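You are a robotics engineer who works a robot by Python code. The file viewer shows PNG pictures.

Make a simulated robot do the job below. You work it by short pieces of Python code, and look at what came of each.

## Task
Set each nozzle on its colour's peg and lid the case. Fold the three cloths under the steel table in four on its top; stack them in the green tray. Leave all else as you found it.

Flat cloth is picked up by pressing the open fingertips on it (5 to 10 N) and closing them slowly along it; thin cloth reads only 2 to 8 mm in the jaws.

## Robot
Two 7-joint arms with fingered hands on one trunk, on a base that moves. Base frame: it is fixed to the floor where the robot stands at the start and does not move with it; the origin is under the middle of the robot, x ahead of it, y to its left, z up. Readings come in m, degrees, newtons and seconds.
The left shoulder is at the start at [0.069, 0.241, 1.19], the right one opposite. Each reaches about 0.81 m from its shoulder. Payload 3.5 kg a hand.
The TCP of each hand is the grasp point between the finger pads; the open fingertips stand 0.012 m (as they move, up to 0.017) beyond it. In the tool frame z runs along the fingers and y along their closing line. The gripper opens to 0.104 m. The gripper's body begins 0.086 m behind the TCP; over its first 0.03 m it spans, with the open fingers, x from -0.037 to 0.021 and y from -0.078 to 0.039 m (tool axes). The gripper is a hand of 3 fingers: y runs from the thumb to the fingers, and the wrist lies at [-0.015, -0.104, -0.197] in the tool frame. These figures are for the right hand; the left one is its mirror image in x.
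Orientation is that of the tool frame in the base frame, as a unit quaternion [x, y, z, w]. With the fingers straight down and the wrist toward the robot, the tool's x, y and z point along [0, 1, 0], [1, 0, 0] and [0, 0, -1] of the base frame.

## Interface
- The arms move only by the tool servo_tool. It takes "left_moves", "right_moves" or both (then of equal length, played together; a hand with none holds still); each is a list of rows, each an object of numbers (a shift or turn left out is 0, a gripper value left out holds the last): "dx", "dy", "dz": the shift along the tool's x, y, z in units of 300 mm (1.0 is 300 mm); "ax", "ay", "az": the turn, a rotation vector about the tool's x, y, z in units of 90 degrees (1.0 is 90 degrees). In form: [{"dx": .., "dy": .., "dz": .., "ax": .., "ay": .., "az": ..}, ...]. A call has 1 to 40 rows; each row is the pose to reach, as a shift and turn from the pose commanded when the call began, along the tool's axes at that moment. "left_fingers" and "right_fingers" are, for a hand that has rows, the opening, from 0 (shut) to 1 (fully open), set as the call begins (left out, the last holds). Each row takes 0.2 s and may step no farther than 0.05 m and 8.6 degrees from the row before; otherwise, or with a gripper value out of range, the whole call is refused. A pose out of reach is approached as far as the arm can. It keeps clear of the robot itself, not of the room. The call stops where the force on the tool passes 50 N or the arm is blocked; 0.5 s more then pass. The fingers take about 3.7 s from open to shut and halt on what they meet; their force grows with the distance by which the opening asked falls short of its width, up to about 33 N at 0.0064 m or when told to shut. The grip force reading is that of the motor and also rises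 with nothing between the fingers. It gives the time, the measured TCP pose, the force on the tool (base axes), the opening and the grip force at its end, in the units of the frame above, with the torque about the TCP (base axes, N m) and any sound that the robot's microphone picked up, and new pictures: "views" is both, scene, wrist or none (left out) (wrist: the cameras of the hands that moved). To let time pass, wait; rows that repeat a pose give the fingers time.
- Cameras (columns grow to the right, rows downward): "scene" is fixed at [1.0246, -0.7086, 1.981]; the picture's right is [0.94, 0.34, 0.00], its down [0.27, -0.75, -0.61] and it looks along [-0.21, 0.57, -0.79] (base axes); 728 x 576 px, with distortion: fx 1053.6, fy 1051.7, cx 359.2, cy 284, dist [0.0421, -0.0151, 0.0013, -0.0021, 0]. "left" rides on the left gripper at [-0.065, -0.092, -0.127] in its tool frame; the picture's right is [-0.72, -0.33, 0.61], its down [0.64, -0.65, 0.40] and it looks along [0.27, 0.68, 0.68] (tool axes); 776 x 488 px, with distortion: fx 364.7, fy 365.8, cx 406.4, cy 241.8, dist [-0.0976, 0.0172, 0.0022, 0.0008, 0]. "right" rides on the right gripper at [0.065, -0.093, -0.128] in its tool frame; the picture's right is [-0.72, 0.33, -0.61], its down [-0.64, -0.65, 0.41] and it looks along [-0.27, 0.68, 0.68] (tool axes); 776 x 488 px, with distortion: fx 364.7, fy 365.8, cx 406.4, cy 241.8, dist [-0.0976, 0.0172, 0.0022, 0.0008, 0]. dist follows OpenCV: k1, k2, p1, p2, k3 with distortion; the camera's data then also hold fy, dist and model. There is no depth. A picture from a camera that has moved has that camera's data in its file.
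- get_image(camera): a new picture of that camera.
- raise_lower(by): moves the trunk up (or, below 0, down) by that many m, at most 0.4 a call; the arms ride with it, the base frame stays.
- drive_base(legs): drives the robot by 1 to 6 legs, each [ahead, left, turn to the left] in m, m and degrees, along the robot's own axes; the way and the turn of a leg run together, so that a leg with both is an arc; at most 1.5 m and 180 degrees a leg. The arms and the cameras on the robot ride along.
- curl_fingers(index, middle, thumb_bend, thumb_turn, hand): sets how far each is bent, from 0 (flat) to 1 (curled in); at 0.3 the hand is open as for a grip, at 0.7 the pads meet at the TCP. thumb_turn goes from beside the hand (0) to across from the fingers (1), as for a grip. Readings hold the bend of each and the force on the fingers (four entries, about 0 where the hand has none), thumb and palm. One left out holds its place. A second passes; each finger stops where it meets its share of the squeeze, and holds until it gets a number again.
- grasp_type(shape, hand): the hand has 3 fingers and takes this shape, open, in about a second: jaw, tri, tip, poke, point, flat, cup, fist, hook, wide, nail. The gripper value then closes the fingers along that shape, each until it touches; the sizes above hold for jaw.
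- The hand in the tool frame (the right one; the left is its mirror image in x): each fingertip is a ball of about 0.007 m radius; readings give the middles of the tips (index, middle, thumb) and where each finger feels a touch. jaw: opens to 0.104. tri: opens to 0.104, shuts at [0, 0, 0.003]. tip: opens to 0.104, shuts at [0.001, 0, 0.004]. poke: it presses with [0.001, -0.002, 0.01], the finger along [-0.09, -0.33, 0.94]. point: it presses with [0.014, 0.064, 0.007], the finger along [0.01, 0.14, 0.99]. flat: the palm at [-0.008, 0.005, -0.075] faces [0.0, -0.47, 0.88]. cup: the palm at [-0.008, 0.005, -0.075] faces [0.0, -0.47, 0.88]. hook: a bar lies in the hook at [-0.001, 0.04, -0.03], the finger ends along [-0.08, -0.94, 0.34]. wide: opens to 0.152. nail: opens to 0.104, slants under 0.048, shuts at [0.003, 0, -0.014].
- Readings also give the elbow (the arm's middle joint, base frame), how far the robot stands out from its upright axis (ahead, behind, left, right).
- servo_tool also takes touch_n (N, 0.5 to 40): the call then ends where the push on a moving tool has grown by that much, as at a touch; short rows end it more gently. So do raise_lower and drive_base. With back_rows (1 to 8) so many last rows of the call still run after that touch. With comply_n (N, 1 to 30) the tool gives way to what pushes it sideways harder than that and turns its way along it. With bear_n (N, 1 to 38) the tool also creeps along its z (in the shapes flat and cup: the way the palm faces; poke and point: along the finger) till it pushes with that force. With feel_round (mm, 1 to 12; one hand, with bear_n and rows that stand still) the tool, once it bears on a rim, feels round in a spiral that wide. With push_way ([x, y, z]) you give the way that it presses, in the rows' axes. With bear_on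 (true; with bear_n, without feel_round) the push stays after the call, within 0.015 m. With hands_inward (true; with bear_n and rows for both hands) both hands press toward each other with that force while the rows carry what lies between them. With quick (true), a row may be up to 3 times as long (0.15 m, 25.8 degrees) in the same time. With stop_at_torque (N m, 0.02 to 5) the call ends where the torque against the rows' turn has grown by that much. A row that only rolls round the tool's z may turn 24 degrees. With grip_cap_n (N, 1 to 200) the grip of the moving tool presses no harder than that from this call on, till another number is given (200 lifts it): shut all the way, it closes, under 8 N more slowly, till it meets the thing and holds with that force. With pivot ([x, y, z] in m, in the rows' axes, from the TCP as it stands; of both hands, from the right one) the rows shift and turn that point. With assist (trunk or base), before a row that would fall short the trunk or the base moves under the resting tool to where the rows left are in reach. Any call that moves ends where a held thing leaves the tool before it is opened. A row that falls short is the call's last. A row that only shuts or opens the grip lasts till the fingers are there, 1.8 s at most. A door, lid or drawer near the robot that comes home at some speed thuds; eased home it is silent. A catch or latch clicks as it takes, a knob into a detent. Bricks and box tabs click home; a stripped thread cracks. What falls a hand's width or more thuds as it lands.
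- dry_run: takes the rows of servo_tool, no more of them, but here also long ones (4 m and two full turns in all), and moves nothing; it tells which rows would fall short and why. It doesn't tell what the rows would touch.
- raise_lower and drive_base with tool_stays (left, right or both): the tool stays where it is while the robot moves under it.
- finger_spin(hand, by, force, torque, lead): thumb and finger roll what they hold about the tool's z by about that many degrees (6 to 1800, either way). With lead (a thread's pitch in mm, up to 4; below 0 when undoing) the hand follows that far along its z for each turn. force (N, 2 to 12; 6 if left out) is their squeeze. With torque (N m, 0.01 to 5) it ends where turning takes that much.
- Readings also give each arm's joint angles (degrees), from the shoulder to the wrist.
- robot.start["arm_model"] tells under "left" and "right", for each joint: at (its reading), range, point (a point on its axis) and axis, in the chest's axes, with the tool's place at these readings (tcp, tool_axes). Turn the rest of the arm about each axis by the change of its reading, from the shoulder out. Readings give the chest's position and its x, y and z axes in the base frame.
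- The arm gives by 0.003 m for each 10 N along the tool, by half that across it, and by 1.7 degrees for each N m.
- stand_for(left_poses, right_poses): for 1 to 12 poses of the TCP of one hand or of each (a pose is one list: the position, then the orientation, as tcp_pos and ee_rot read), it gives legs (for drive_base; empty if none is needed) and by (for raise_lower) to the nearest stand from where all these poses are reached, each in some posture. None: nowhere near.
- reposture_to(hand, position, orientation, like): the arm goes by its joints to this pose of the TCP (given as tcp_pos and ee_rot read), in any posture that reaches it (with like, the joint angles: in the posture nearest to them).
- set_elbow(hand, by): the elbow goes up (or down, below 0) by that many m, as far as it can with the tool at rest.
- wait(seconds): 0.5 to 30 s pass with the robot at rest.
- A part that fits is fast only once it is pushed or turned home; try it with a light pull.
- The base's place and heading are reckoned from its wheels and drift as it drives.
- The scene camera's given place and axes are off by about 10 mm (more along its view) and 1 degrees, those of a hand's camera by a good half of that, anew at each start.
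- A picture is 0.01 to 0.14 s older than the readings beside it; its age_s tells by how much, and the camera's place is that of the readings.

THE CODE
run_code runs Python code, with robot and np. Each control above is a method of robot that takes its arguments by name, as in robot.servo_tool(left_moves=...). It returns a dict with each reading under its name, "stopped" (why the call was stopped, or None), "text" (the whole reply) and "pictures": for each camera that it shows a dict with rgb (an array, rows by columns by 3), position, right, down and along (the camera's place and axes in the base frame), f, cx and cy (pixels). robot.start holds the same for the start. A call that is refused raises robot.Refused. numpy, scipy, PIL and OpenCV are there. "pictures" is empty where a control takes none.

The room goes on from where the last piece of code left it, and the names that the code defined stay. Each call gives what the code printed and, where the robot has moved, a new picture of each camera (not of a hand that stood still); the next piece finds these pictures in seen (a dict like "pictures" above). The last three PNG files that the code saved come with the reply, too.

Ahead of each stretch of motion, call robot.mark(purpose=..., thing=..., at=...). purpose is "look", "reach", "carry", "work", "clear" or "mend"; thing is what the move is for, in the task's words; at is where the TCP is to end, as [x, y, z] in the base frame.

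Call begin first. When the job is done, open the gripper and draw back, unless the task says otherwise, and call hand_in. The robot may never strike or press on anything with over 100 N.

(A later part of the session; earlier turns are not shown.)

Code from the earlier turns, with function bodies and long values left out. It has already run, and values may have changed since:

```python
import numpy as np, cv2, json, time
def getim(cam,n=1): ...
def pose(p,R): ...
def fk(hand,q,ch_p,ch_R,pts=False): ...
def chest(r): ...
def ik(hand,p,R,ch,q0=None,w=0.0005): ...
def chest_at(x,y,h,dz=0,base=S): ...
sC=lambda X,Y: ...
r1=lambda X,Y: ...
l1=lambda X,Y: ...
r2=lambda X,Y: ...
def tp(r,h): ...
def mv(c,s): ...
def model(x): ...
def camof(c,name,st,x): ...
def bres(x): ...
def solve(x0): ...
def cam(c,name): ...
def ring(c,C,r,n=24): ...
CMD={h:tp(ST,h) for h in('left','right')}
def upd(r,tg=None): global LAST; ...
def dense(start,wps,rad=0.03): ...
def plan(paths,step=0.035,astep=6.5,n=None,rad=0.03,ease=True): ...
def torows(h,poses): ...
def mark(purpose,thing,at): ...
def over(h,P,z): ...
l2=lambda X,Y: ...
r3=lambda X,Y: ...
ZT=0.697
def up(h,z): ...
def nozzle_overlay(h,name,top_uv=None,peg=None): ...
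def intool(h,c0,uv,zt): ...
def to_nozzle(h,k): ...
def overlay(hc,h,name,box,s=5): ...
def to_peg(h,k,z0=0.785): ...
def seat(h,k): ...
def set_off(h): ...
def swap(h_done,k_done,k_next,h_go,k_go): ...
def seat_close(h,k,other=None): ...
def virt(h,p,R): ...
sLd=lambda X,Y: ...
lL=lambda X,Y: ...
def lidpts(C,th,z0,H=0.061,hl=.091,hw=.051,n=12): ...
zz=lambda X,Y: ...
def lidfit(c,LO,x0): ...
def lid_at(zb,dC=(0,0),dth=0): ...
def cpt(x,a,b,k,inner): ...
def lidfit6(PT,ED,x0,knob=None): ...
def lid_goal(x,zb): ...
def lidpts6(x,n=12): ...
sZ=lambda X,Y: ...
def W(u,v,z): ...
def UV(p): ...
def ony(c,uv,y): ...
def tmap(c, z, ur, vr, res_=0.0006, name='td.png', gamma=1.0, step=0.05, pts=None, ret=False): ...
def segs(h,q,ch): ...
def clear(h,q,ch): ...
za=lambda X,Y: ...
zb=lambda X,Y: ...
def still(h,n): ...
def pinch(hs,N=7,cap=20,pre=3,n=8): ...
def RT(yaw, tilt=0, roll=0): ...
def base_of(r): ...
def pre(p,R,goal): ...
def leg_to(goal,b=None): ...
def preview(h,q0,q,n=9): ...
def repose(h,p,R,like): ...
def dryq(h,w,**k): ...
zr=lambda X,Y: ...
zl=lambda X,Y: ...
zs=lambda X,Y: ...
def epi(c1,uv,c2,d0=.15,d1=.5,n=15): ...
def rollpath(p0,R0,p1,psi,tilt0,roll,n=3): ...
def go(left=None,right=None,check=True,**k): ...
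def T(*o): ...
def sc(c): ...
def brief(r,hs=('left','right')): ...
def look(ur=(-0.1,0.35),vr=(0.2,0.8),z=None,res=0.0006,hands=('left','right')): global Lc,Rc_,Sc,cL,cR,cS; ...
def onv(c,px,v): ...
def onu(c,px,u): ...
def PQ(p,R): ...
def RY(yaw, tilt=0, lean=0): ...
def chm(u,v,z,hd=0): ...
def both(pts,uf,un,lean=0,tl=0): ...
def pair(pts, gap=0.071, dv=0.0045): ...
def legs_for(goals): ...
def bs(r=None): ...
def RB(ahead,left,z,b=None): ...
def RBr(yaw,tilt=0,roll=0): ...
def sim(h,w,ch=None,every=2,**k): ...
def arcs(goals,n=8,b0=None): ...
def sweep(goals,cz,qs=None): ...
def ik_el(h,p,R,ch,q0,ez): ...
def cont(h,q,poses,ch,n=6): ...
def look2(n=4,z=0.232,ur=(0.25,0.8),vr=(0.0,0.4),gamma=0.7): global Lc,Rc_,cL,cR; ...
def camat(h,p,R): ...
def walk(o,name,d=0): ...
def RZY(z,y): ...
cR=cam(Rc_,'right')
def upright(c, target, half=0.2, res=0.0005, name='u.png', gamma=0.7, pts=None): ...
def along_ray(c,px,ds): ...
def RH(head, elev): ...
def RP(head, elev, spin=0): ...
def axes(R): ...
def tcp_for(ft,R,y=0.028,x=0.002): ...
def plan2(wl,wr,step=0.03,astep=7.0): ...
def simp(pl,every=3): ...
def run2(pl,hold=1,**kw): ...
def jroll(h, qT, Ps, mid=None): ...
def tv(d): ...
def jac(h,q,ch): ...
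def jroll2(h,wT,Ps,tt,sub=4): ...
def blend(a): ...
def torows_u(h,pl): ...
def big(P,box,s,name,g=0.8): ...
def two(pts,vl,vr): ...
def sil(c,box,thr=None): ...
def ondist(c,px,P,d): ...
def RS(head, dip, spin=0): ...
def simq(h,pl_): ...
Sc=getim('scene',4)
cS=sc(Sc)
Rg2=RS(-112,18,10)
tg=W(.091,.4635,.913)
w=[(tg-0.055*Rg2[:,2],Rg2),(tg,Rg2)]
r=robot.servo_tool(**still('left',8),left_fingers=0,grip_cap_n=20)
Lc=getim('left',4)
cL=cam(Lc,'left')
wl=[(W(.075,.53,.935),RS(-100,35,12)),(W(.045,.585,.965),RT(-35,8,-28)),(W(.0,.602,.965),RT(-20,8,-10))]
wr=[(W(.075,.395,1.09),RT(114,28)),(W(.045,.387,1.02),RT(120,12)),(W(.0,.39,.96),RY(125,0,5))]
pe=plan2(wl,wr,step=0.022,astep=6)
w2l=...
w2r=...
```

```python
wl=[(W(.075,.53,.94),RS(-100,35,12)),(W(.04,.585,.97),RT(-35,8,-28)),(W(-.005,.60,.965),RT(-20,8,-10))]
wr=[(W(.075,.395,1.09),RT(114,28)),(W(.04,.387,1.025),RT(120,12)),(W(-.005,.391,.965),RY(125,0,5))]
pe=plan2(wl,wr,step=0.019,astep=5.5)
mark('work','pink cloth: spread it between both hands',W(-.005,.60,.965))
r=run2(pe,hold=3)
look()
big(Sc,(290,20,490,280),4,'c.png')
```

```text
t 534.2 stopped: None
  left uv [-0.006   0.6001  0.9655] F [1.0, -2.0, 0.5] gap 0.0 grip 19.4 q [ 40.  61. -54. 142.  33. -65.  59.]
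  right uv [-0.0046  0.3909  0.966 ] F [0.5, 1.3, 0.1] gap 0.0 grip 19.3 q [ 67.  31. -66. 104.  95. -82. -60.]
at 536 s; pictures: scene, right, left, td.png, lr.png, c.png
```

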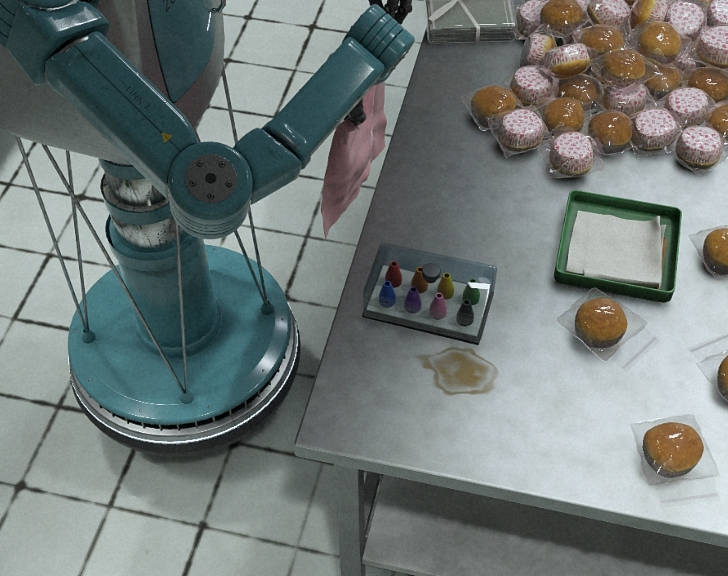

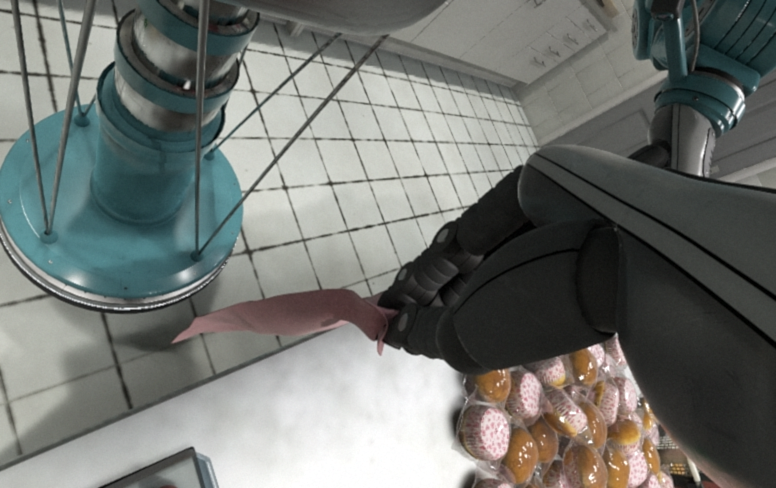

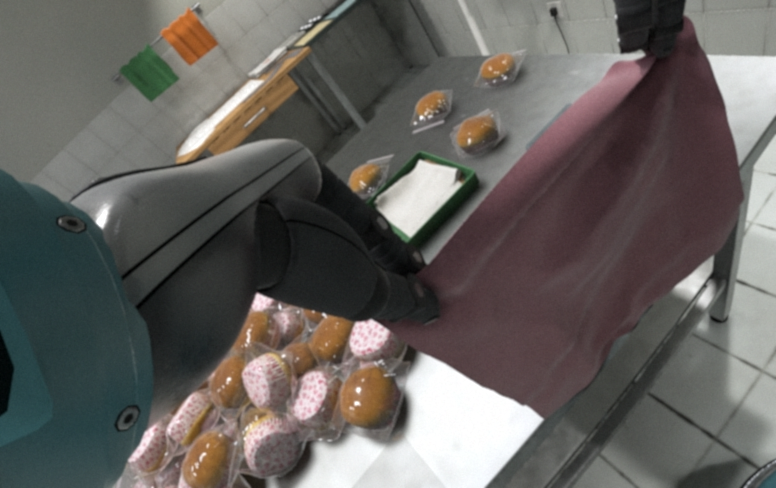

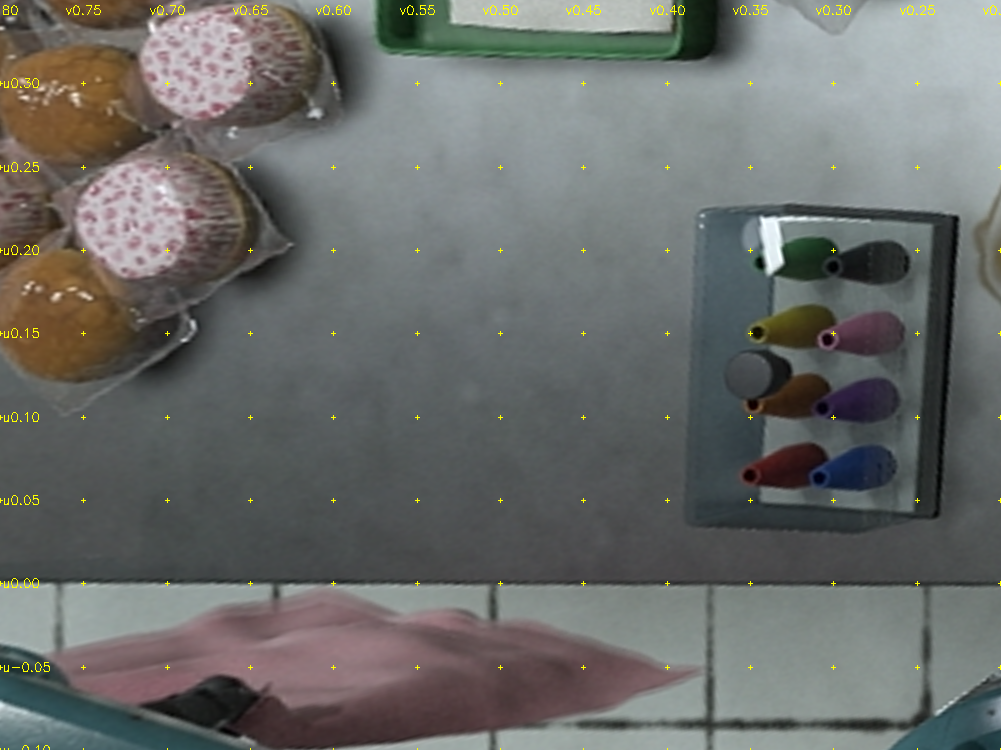

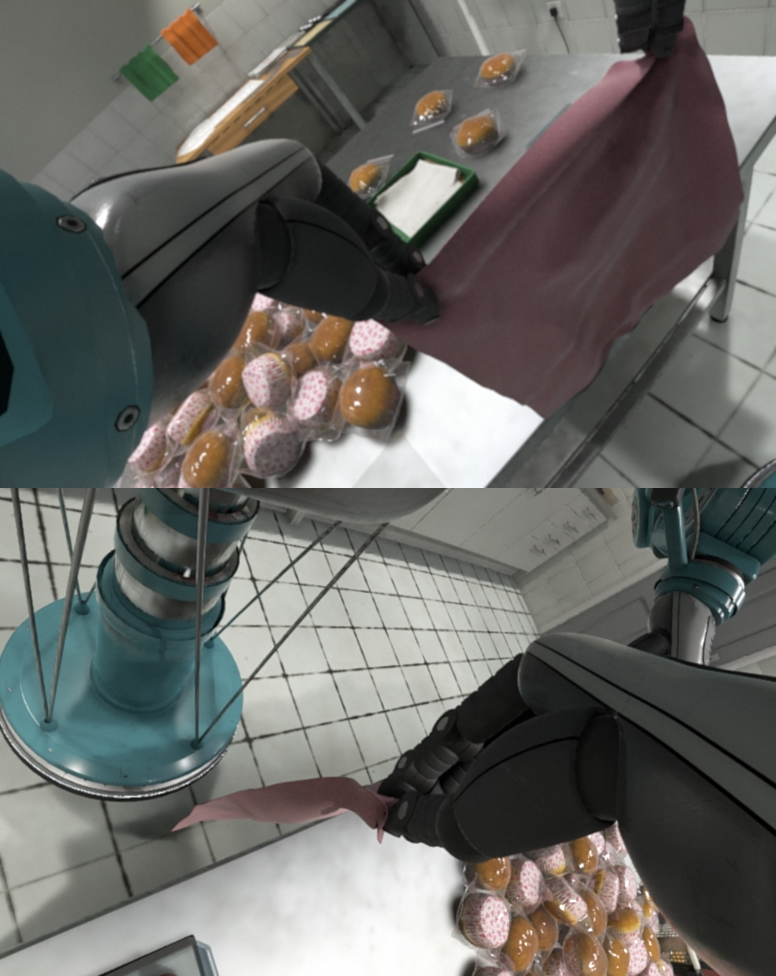

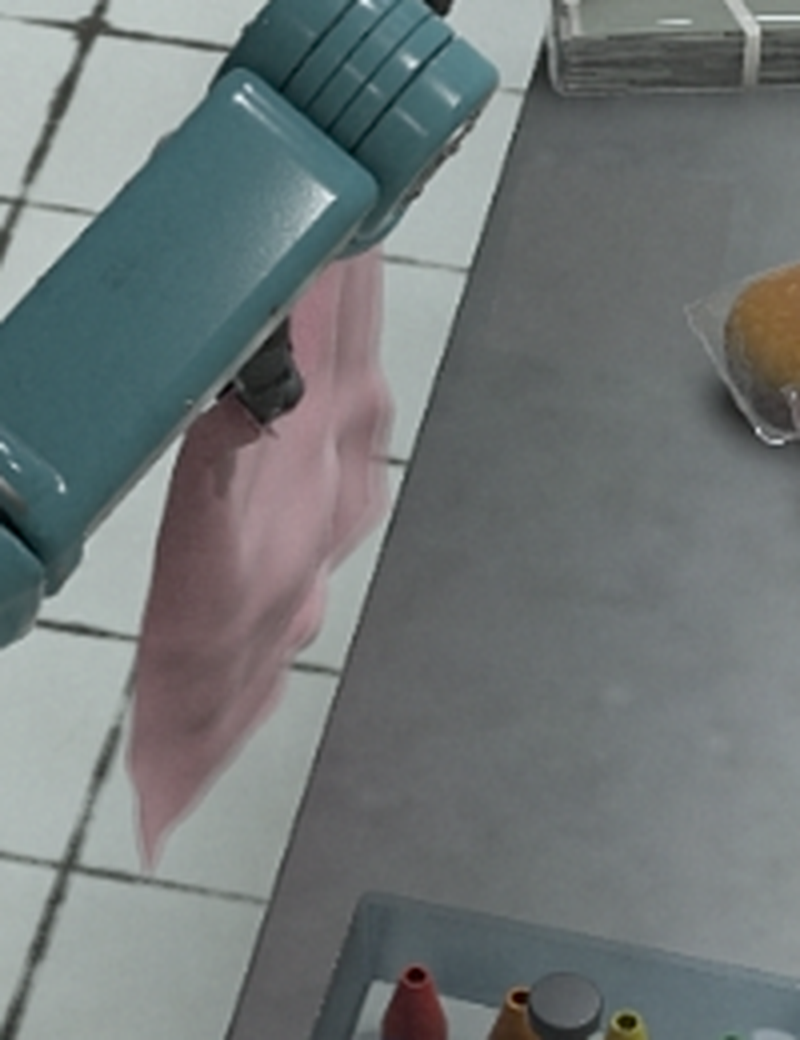

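```python
print('corner R',T((cS,(327,238.5)),(cR,(173,343))),'corner L',T((cS,(386,148)),(cL,(544,417))))
w2l=[(W(-.04,.60,.89),RT(-14,5,-6)),(W(-.038,.60,.80),RT(-12,5,-5)),(W(.0,.598,.757),RT(-12,5,-5)),(W(.1,.595,.735),RT(-12,10,-5)),(W(.228,.591,.728),RT(-12,18,-5))]
w2r=[(W(-.04,.391,.89),RY(127,-5,5)),(W(-.038,.391,.80),RY(128,-8,5)),(W(.0,.389,.76),RY(126,-12,8)),(W(.1,.386,.742),RY(118,-16,18)),(W(.222,.383,.742),RY(110,-18,32))]
pf=plan2(w2l,w2r,step=0.018);simp(pf,6)
p_,R_=pf['right'][-1]
for nm,x in (('cam',[.065,-.093,-.128]),('body',[-.037,-.078,-.086]),('body2',[.021,-.078,-.086]),('body3',[.021,-.078,-.116]),('thumb',[0,-.045,-.05]),('wrist',[-.015,-.104,-.197])): print(nm,UV(p_+R_@np.array(x)).round(3))
```

```text
corner R (array([-0.038 ,  0.3428,  0.7394]), [0.0024, 0.0024]) corner L (array([0.0002, 0.5939, 0.7059]), [0.0012, 0.0012])
l 0 [ 39  61 -54 142  30 -65  60] [-0.23  0.94  1.1 ] 0.0 (0.284, 'hand0')
l 6 [ 14  49 -47 138   9 -70  55] [-0.29  0.9   1.03] 0.0 (0.204, 'hand0')
l 12 [  9  43 -50 121  -2 -56  56] [-0.31  0.88  1.  ] 0.0 (0.113, 'hand0')
l 18 [ 19  35 -51 100   2 -45  52] [-0.26  0.84  0.99] 0.0 (0.067, 'hand0')
l 24 [ 30  26 -52  78   4 -32  49] [-0.21  0.8   0.99] 0.0 (0.055, 'hand0')
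l 30 [ 41  17 -53  52   5 -17  47] [-0.15  0.75  1.  ] 0.0 (0.049, 'hand0')
r 0 [ 67  31 -67 104  94 -81 -59] [-0.09  0.08  1.11] 0.0 (0.287, 'hand0')
r 6 [ 59  31 -75 106  81 -75 -60] [-0.11  0.08  1.08] 0.0 (0.204, 'hand0')
r 12 [ 54  26 -80  95  71 -68 -66] [-0.12  0.1   1.05] 0.0 (0.114, 'hand0')
r 18 [ 54  20 -81  78  63 -60 -68] [-0.11  0.13  1.05] 0.0 (0.071, 'hand0')
r 24 [ 57  13 -79  61  57 -50 -70] [-0.1   0.17  1.05] 0.0 (0.062, 'hand0')
r 30 [ 59   3 -77  38  58 -37 -78] [-0.09  0.22  1.06] 0.0 (0.057, 'hand0')
sep [0.209, 0.209, 0.209, 0.209, 0.209, 0.209, 0.209, 0.209, 0.209, 0.209, 0.209, 0.209, 0.209, 0.209, 0.209, 0.209, 0.209, 0.209, 0.209, 0.209, 0.209, 0.209, 0.209, 0.209, 0.209, 0.209, 0.209, 0.209, 0.209, 0.209, 0.209]
every row is in reach
cam [0.105 0.315 0.846]
body [0.209 0.351 0.859]
body2 [0.163 0.331 0.83 ]
body3 [0.145 0.34  0.852]
thumb [0.197 0.357 0.799]
wrist [0.129 0.352 0.943]
at 536 s; pictures: scene
```

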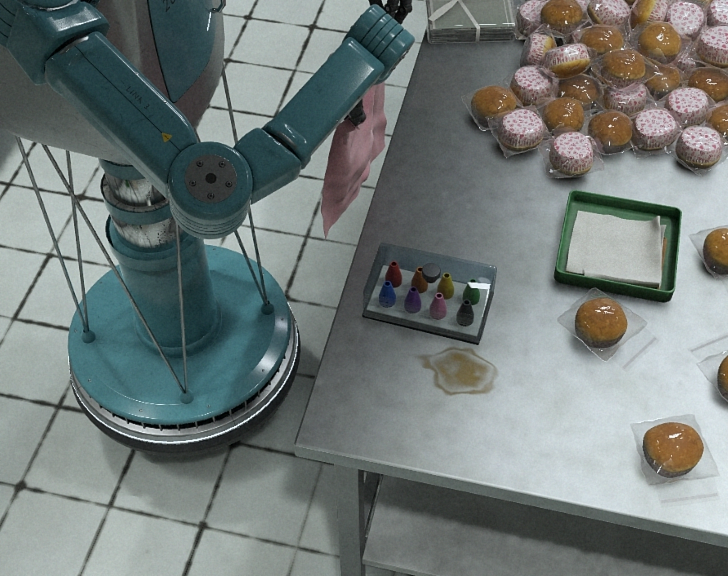

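```python
w2l=[(W(-.04,.606,.90),RT(-14,5,-6)),(W(-.035,.61,.815),RT(-12,5,-5)),(W(.015,.609,.762),RT(-12,6,-5)),(W(.125,.605,.737),RT(-12,12,-5)),(W(.246,.598,.73),RT(-12,20,-5))]
w2r=[(W(-.04,.398,.885),RY(127,-5,5)),(W(-.038,.403,.79),RY(128,-8,5)),(W(-.005,.4015,.758),RY(126,-12,8)),(W(.098,.398,.738),RY(118,-16,18)),(W(.218,.391,.733),RY(110,-18,31))]
pf=plan2(w2l,w2r,step=0.017);print(len(pf['left']),np.round([np.linalg.norm(a[0]-b[0]) for a,b in zip(pf['left'],pf['right'])],3))
mark('work','pink cloth: drag it flat onto the top',W(.246,.598,.73))
r=run2(pf,hold=1)
look()
```

```text
34 [0.209 0.209 0.209 0.209 0.209 0.209 0.209 0.209 0.209 0.209 0.209 0.209 0.208 0.208 0.208 0.208 0.208 0.209 0.209 0.209 0.209 0.209 0.209 0.209 0.209 0.209
 0.209 0.209 0.209 0.209 0.209 0.209 0.209 0.209]
Traceback (most recent call last):
  File "code225", line 5, in <module>
    r=run2(pf,hold=1)
  File "code166", line 28, in run2
    if 'every row' not in t: raise RuntimeError(t)
                             ^^^^^^^^^^^^^^^^^^^^^
RuntimeError: left hand would fall short: row 4 (row 4: joint 4 at its end (1 is at the shoulder); short by 0.013 m and 1.0 degrees; another posture of the arm reaches the last pose; with assist the robot looks for a place from which the rows are in reach)
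at 536 s; pictures: scene
```

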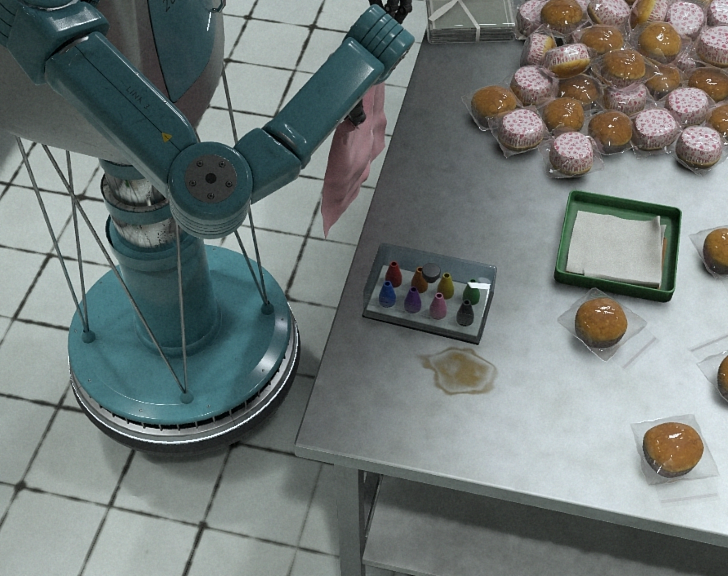

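```python
w2l=[(W(-.028,.602,.945),RT(-19,-6,-10)),(W(-.036,.606,.89),RT(-15,-6,-7)),(W(-.033,.61,.815),RT(-12,0,-5)),(W(.015,.609,.762),RT(-12,6,-5)),(W(.125,.605,.737),RT(-12,12,-5)),(W(.246,.598,.73),RT(-12,20,-5))]
w2r=[(W(-.028,.3935,.94),RY(126,-2,5)),(W(-.038,.398,.875),RY(127,-5,5)),(W(-.038,.403,.79),RY(128,-8,5)),(W(-.005,.4015,.758),RY(126,-12,8)),(W(.098,.398,.738),RY(118,-16,18)),(W(.218,.391,.733),RY(110,-18,31))]
pf=plan2(w2l,w2r,step=0.017);print(len(pf['left']))
r=run2(pf,hold=1)
look()
```

```text
34
t 543.1 stopped: None
  left uv [0.2451 0.5982 0.7306] F [-0.3, -1.7, 0.2] gap 0.0 grip 20.0 q [ 45.  16. -61.  46.  -3. -12.  61.]
  right uv [0.2182 0.3909 0.7338] F [0.1, 2.5, -0.9] gap 0.0 grip 19.6 q [ 59.  -0. -74.  33.  59. -37. -82.]
at 543 s; pictures: scene, right, left, td.png, lr.png
```

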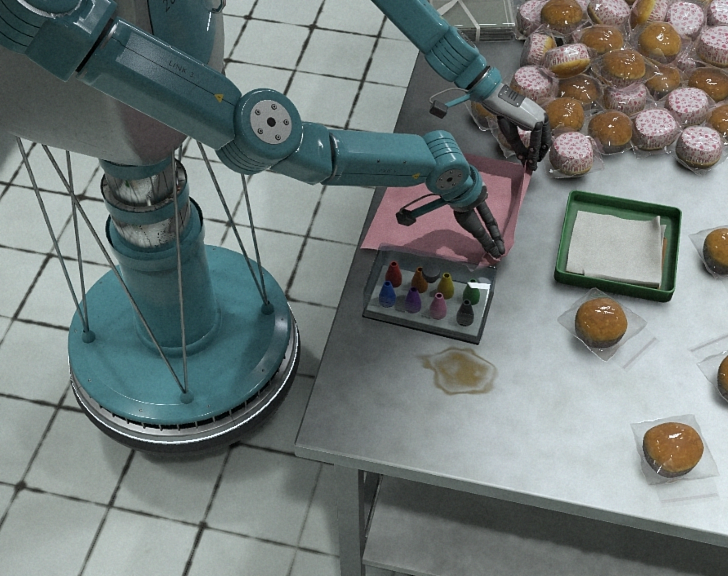

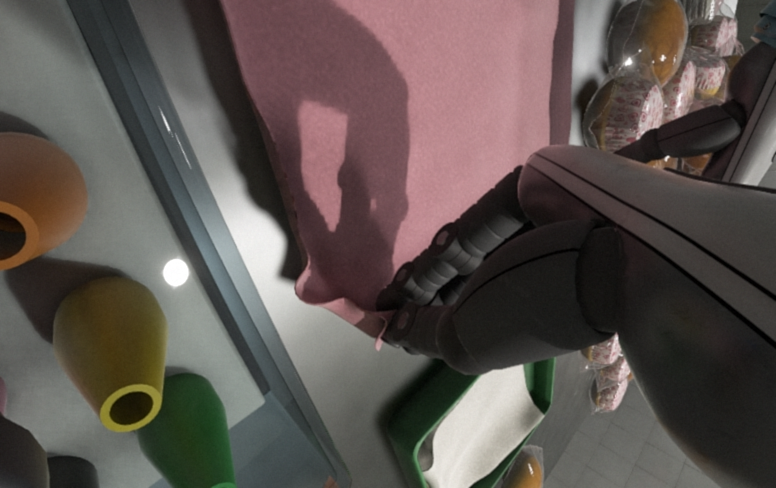

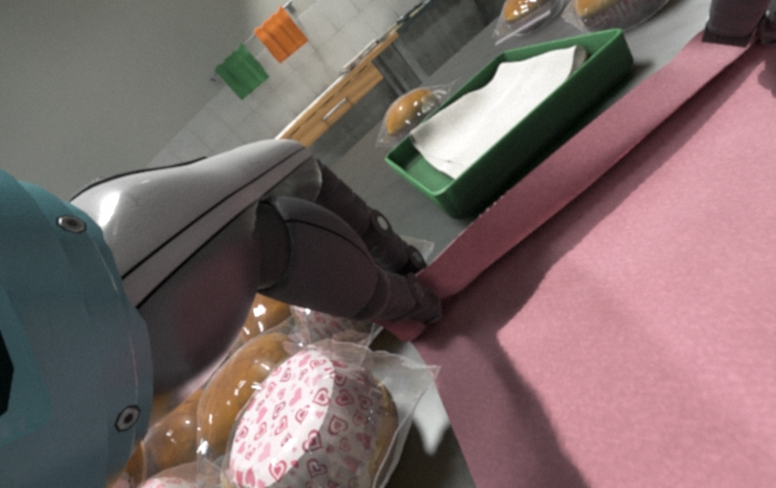

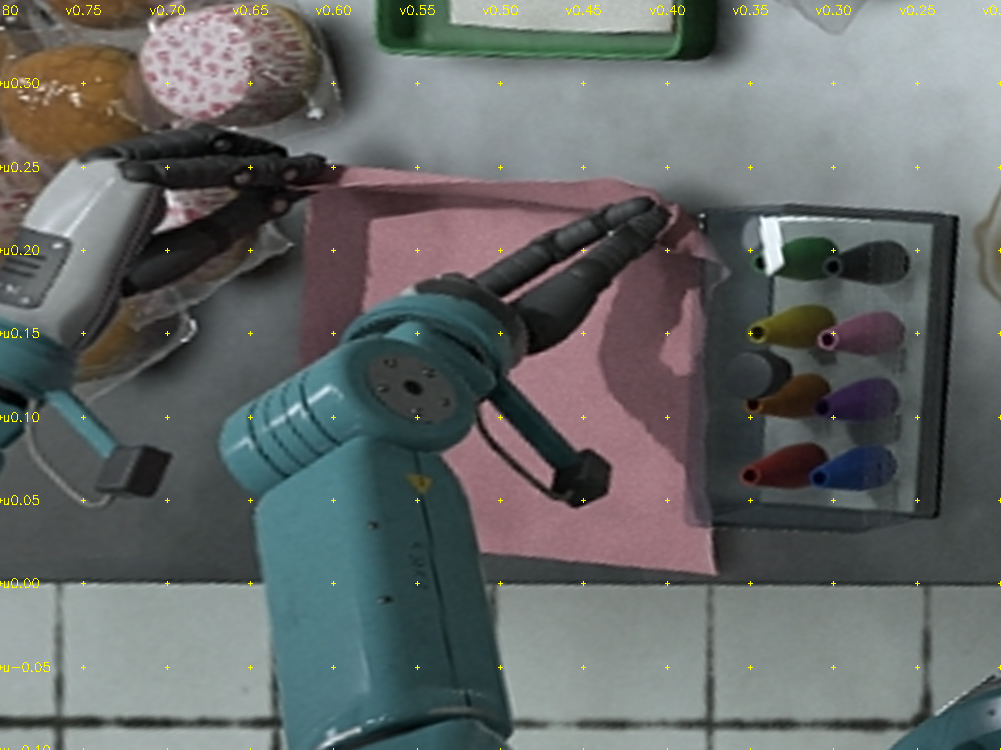

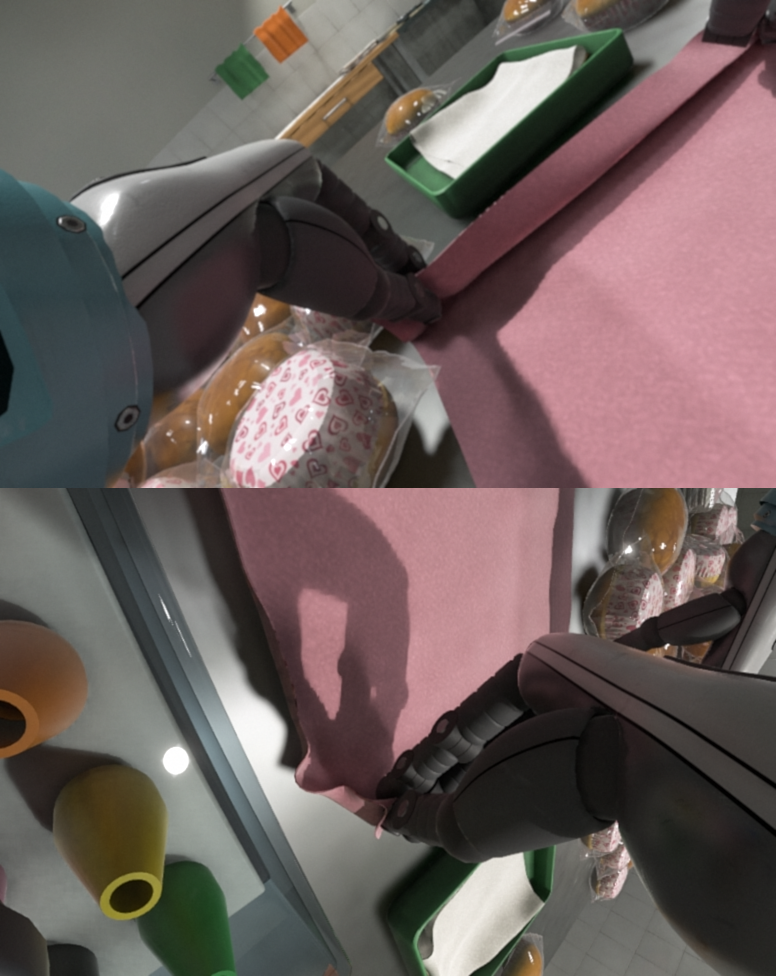

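```python
mark('clear','pink cloth: let go of its corners',W(.235,.59,.78))
wl=[(W(.248,.596,.733),RT(-12,20,-5)),(W(.25,.592,.745),RT(-12,20,-5)),(W(.238,.59,.785),RT(-10,15,-3))]
wr=[(W(.218,.392,.736),RY(110,-18,31)),(W(.217,.396,.748),RY(108,-18,30)),(W(.205,.40,.785),RY(98,-14,24))]
go(left=wl,right=wr,lf=0.42,rf=0.42,n=9,rad=0.006,ease=False)
mark('reach','pink cloth: middle of its side hems',W(.127,.382,.72))
wl=[(W(.19,.596,.785),RT(-8,6)),(W(.15,.60,.76),RT(-5,0))]
wr=[(W(.165,.395,.795),RY(50,-5,10)),(W(.127,.385,.76),RT(-4,0))]
pg=plan2(wl,wr,step=0.025,astep=7.5);simp(pg,6)
r=run2(pg,hold=1)
look()
tmap(cR,ZT+0.002,(-0.02,0.28),(0.32,0.66),0.0004,'b.png');tmap(cL,ZT+0.002,(-0.02,0.28),(0.32,0.66),0.0004,'a.png')
```

```text
t 545.3 stopped: None
  left uv [0.2371 0.5906 0.7855] F [-0.8, -0.3, 0.0] gap 0.0433 grip 0.1 q [ 52.  24. -71.  66.  11. -31.  60.]
  right uv [0.2056 0.4004 0.7866] F [0.4, 1.1, -1.1] gap 0.0429 grip 0.0 q [ 62.   8. -72.  50.  63. -47. -66.]
l 0 [ 52  25 -71  66  12 -33  59] [-0.13  0.79  1.05] 0.0 (0.108, 'hand0')
l 6 [ 52  28 -73  76  17 -44  58] [-0.13  0.81  1.05] 0.0 (0.111, 'hand0')
l 12 [ 51  30 -73  81  19 -51  59] [-0.14  0.81  1.05] 0.0 (0.104, 'hand0')
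l 17 [ 50  30 -74  81  20 -52  60] [-0.14  0.81  1.04] 0.0 (0.088, 'hand0')
r 0 [ 61   9 -72  52  62 -47 -61] [-0.08  0.19  1.07] 0.0 (0.109, 'hand0')
r 6 [ 52  17 -63  70  45 -47 -16] [-0.11  0.14  1.04] 0.0 (0.122, 'hand0')
r 12 [ 38  14 -52  81  12 -59  29] [-0.16  0.16  0.99] 0.0 (0.111, 'hand0')
r 17 [ 32   7 -47  79  -6 -68  53] [-0.19  0.19  0.97] 0.0 (0.088, 'hand0')
sep [0.193, 0.194, 0.196, 0.197, 0.198, 0.199, 0.201, 0.202, 0.204, 0.205, 0.207, 0.208, 0.21, 0.211, 0.213, 0.214, 0.216, 0.216]
every row is in reach
t 549.5 stopped: None
  left uv [0.1492 0.6008 0.7603] F [0.5, 0.2, 0.8] gap 0.0433 grip 0.1 q [ 50.  30. -74.  81.  20. -53.  60.]
  right uv [0.1279 0.3846 0.7604] F [0.1, -0.1, 0.1] gap 0.0429 grip 0.1 q [ 32.   8. -48.  79.  -5. -68.  54.]
at 549 s; pictures: scene, right, left, lr.png, b.png, a.png
```

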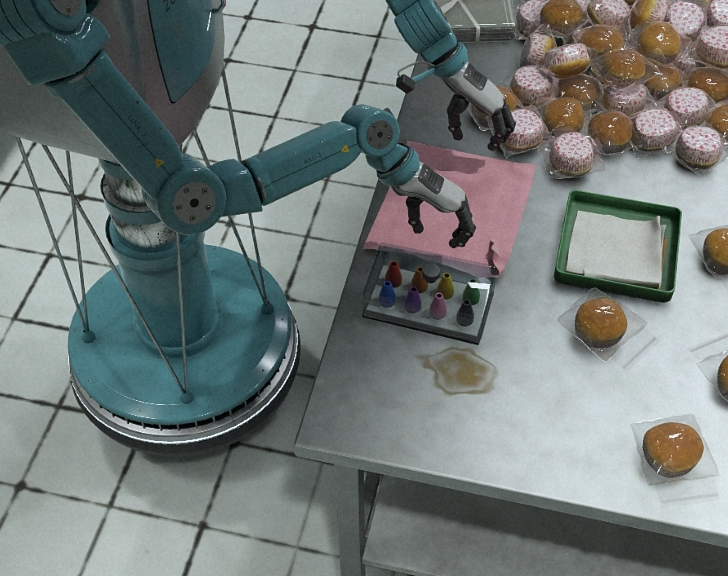

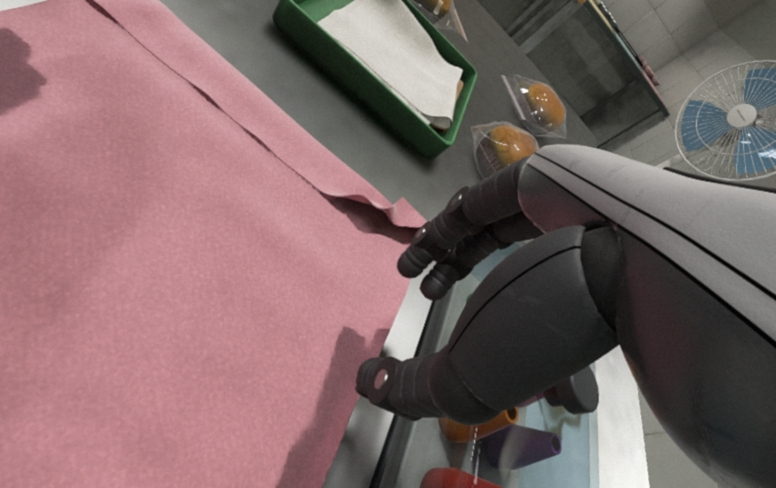

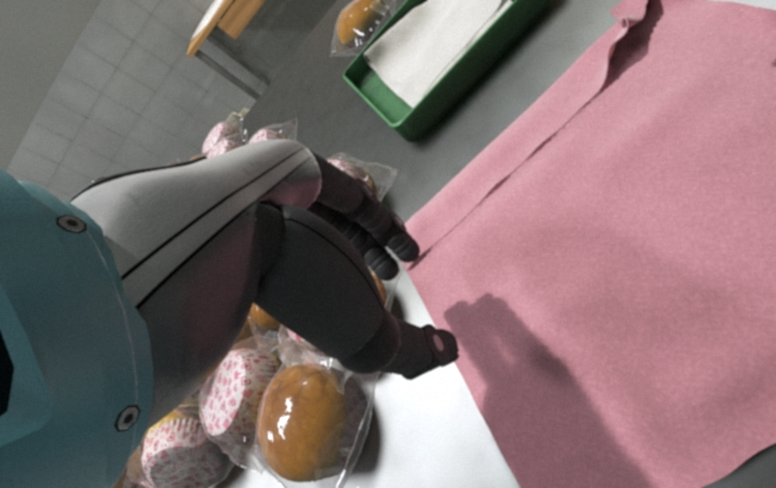

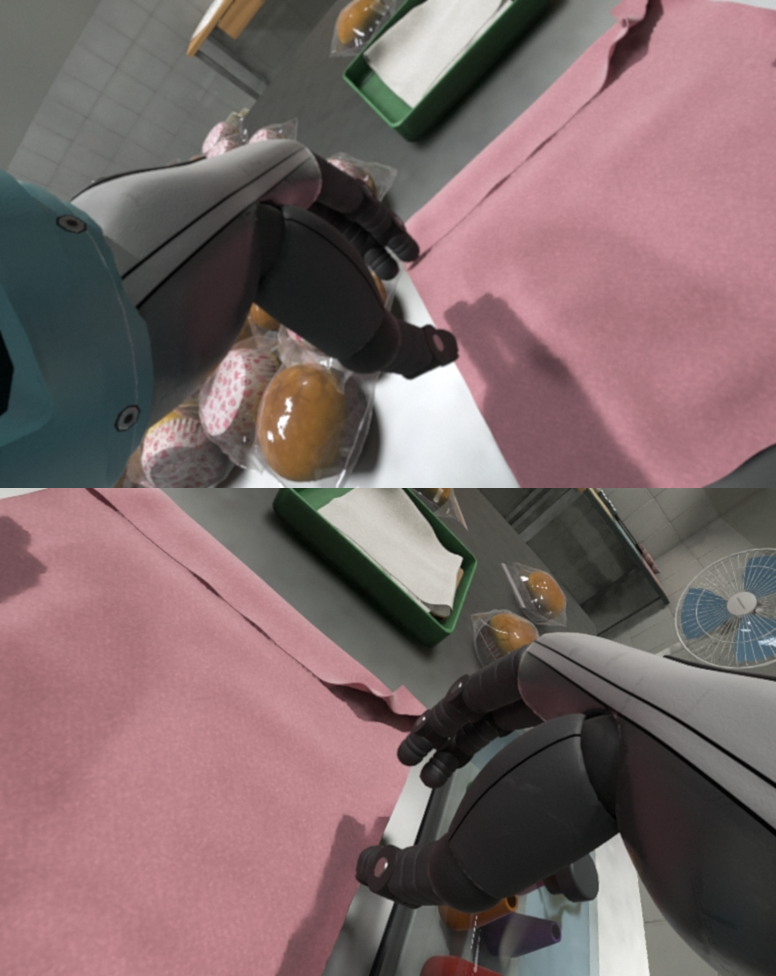

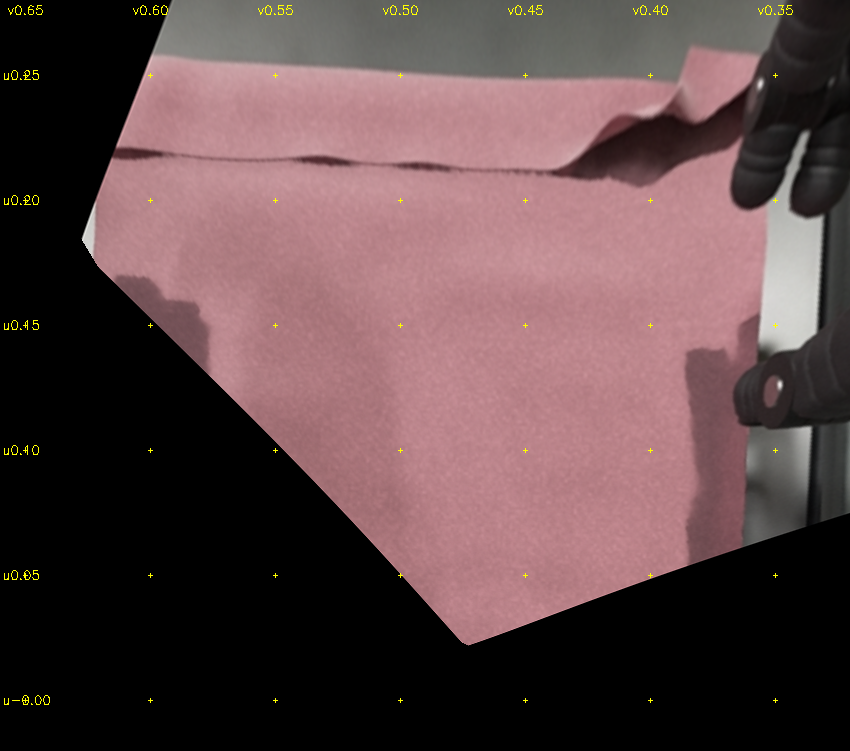

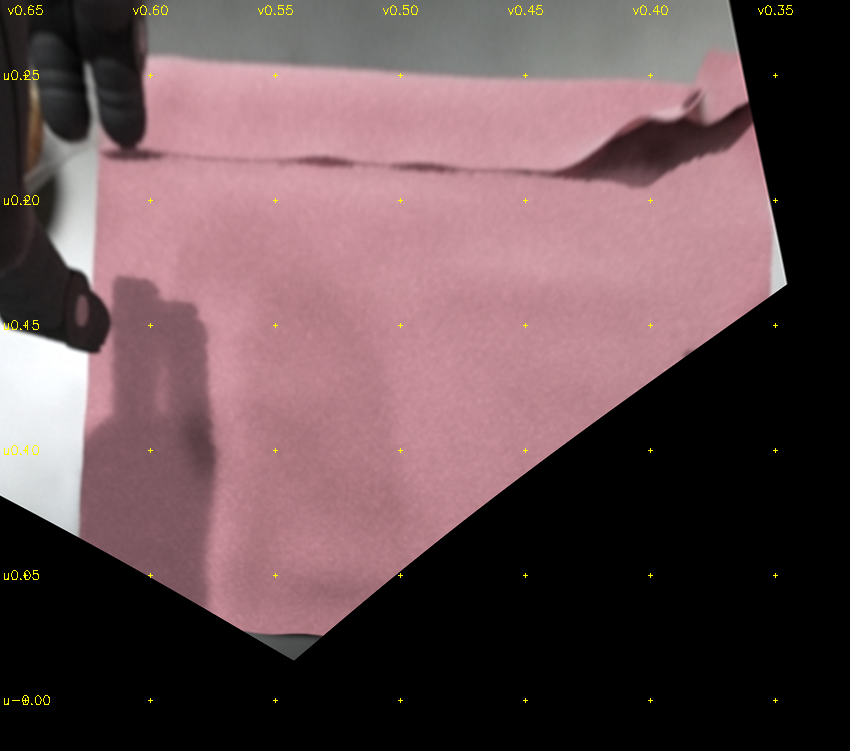

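```python
mark('work','pink cloth: pinch its middle line',W(.149,.601,.712))
go(left=[(W(.149,.601,.723),RT(-4,0))],right=[(W(.131,.379,.723),RT(-4,0))],step=0.012,ease=False,quiet=True)
go(left=[W(.149,.601,.706)],right=[W(.131,.379,.706)],touch_n=4,step=0.008,ease=False)
r=pinch(('left','right'),n=10)
go(left=[W(.149,.5995,.74)],right=[W(.131,.3805,.74)],step=0.009)
look()
```

```text
t 552.0 stopped: stopped in row 3 (left hand): the force on the tool changed by as much as was asked; the commanded pose now lies on the row's line, as far along as the tool got
  left uv [0.1488 0.6022 0.7125] F [0.5, -0.6, 1.7] gap 0.0437 grip 0.1 q [ 46.  25. -74.  70.  15. -46.  61.]
  right uv [0.1312 0.3799 0.7132] F [-0.4, -0.4, 0.8] gap 0.0437 grip 0.0 q [ 33.   6. -50.  68.  -7. -59.  57.]
t 553.1 stopped: None
  left uv [0.1492 0.6017 0.7123] F [-0.6, 0.7, 8.3] gap 0.0437 grip 0.1 q [ 46.  25. -74.  70.  15. -45.  61.]
  right uv [0.1319 0.3795 0.7127] F [-0.6, -0.1, 7.8] gap 0.0441 grip 0.0 q [ 33.   6. -50.  67.  -7. -58.  57.]
t 557.5 stopped: None
  left uv [0.1488 0.6012 0.7134] F [-0.2, -0.6, 5.3] gap 0.0 grip 20.0 q [ 46.  25. -74.  70.  16. -46.  61.]
  right uv [0.1321 0.3792 0.7136] F [-0.2, -0.8, 7.3] gap 0.0 grip 19.9 q [ 33.   6. -50.  68.  -7. -58.  57.]
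[[-0.0068, 0.003, 0.0043], [0.0071, -0.0005, 0.0032], [-0.001, -0.0085, 0.0039]]
[[0.0072, 0.001, 0.003], [-0.011, 0.0001, 0.0027], [0.0003, -0.0101, 0.0042]]
t 559.0 stopped: None
  left uv [0.1488 0.5998 0.7372] F [0.1, -0.2, 0.0] gap 0.0 grip 20.3 q [ 47.  27. -73.  76.  17. -50.  60.]
  right uv [0.131  0.3796 0.7365] F [-0.1, -0.5, -0.3] gap 0.0 grip 20.2 q [ 32.   7. -49.  74.  -6. -63.  56.]
at 559 s; pictures: scene, right, left, td.png, lr.png
```

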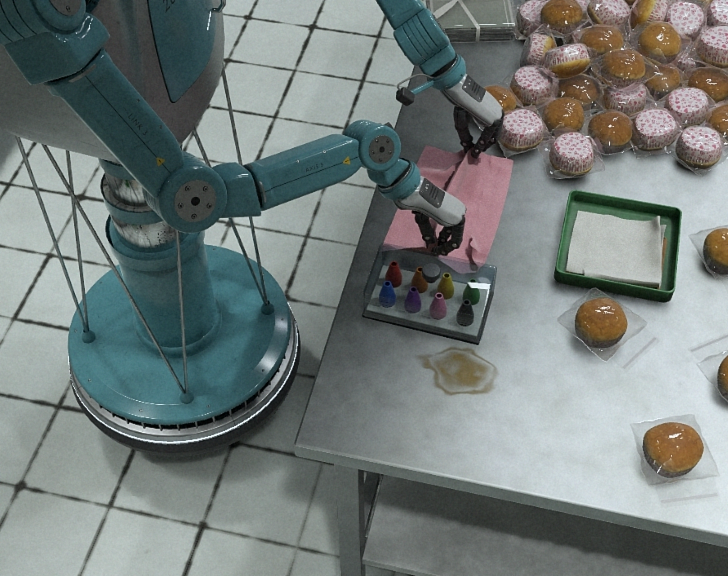

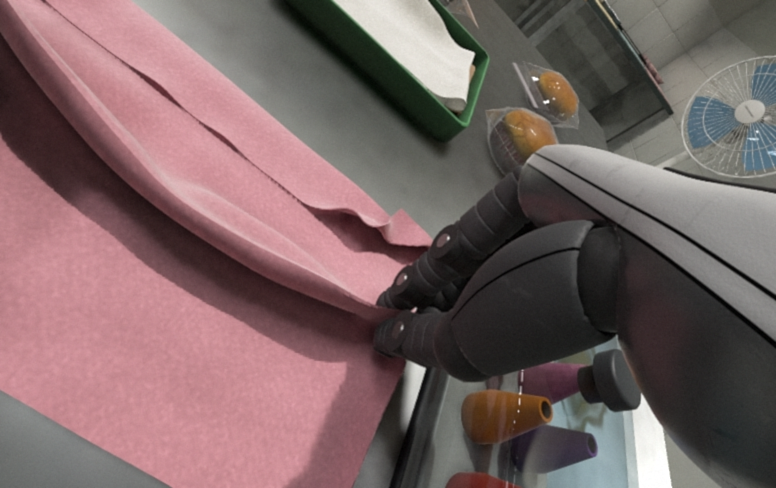

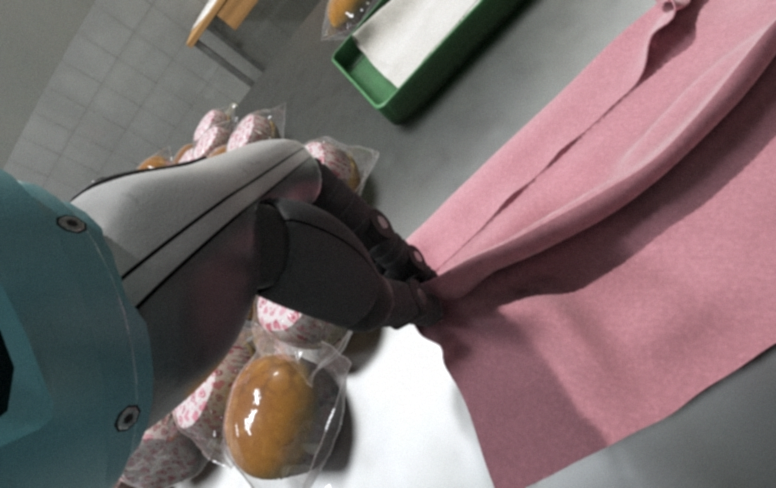

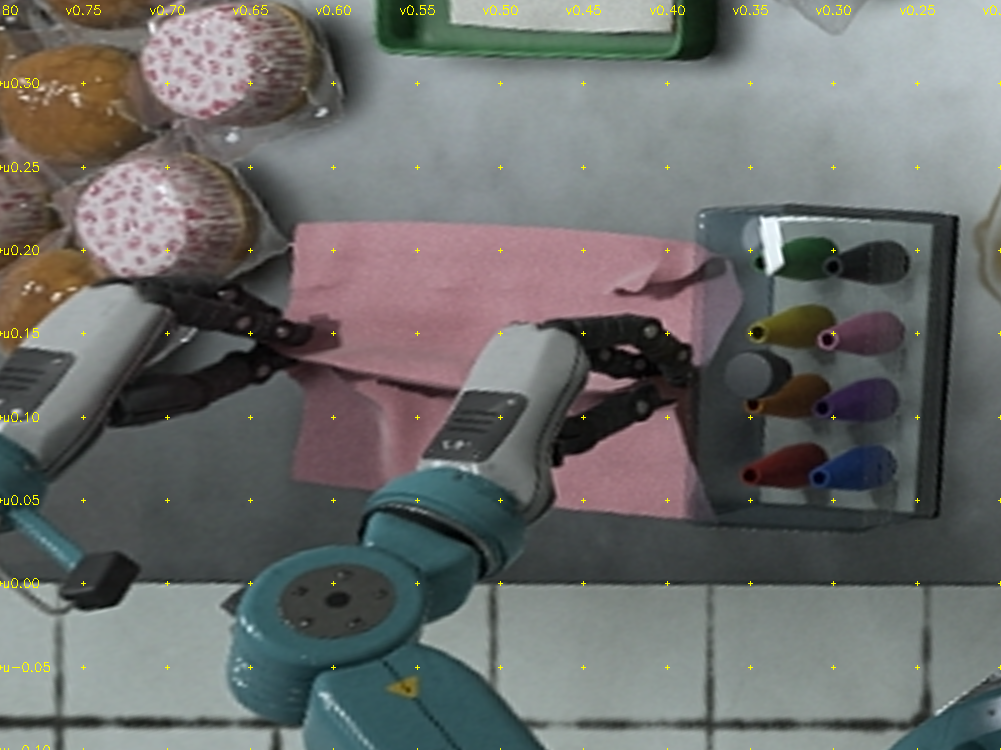

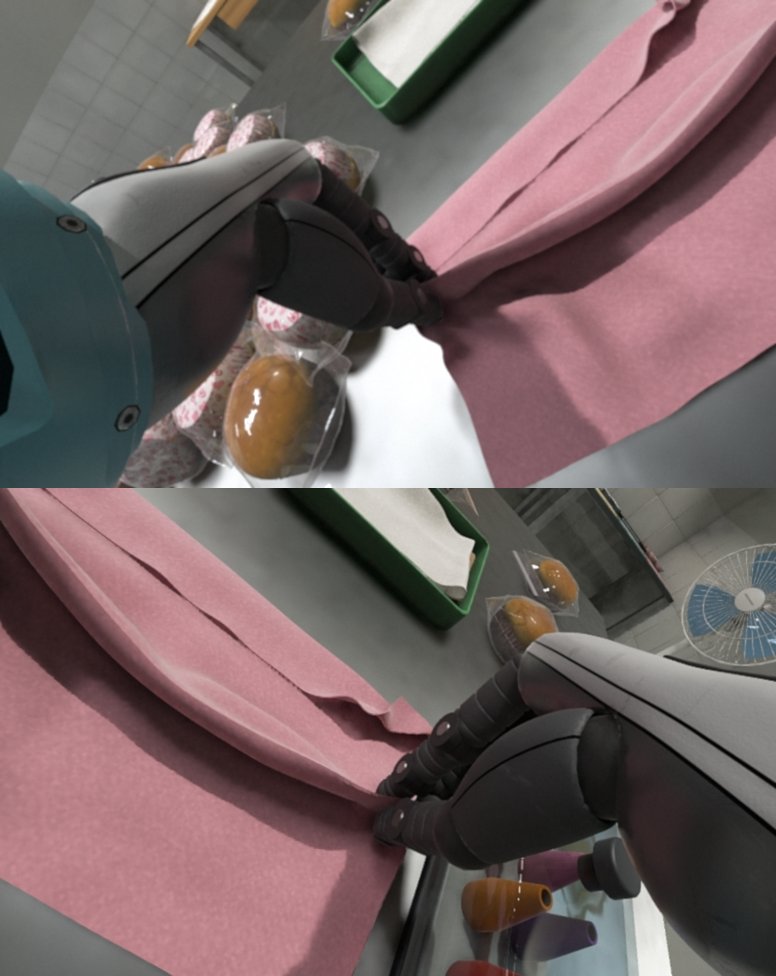

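```python
wl=[(W(.143,.603,.79),RT(-4,0)),(W(.115,.604,.858),RT(-3,0)),(W(.05,.604,.872),RT(-1,0)),(W(-.03,.604,.85),RT(-1,0))]
wr=[(W(.128,.379,.79),RT(-4,0)),(W(.107,.3795,.858),RT(-2,0)),(W(.048,.3795,.872),RT(0,0)),(W(-.03,.3795,.85),RT(2,0))]
p4=plan2(wl,wr,step=0.021);simp(p4,6)
mark('work','pink cloth: first fold',W(-.03,.38,.85))
r=run2(p4,hold=2)
look()
big(Sc,(290,80,490,290),5,'c.png')
```

```text
l 0 [ 48  28 -72  79  18 -52  60] [-0.14  0.81  1.04] 0.0 (0.077, 'hand0')
l 6 [ 52  38 -69 104  24 -70  62] [-0.15  0.85  1.07] 0.0 (0.181, 'hand0')
l 12 [ 45  45 -71 127  16 -83  73] [-0.18  0.88  1.06] 0.0 (0.197, 'hand0')
l 16 [ 39  47 -75 133   8 -85  78] [-0.21  0.89  1.05] 0.0 (0.182, 'hand0')
r 0 [ 32   8 -49  77  -5 -66  55] [-0.18  0.19  0.97] 0.0 (0.077, 'hand0')
r 6 [ 34  12 -47  99   1 -86  50] [-0.17  0.17  0.98] 0.0 (0.181, 'hand0')
r 12 [ 25  17 -51 120  -3 -96  52] [-0.22  0.14  0.96] 0.0 (0.197, 'hand0')
r 16 [ 19  20 -55 126  -9 -95  55] [-0.25  0.13  0.96] 0.0 (0.182, 'hand0')
sep [0.221, 0.223, 0.224, 0.225, 0.225, 0.225, 0.225, 0.225, 0.225, 0.225, 0.225, 0.225, 0.225, 0.225, 0.225, 0.225, 0.224]
every row is in reach
t 562.9 stopped: None
  left uv [-0.0307  0.6046  0.8468] F [0.1, -0.3, 0.7] gap 0.0 grip 20.3 q [ 38.  47. -74. 132.   7. -85.  78.]
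  right uv [-0.0301  0.3795  0.8475] F [0.5, -0.1, 0.0] gap 0.0 grip 19.8 q [ 18.  20. -55. 125.  -9. -95.  55.]
at 563 s; pictures: scene, right, left, td.png, lr.png, c.png
```

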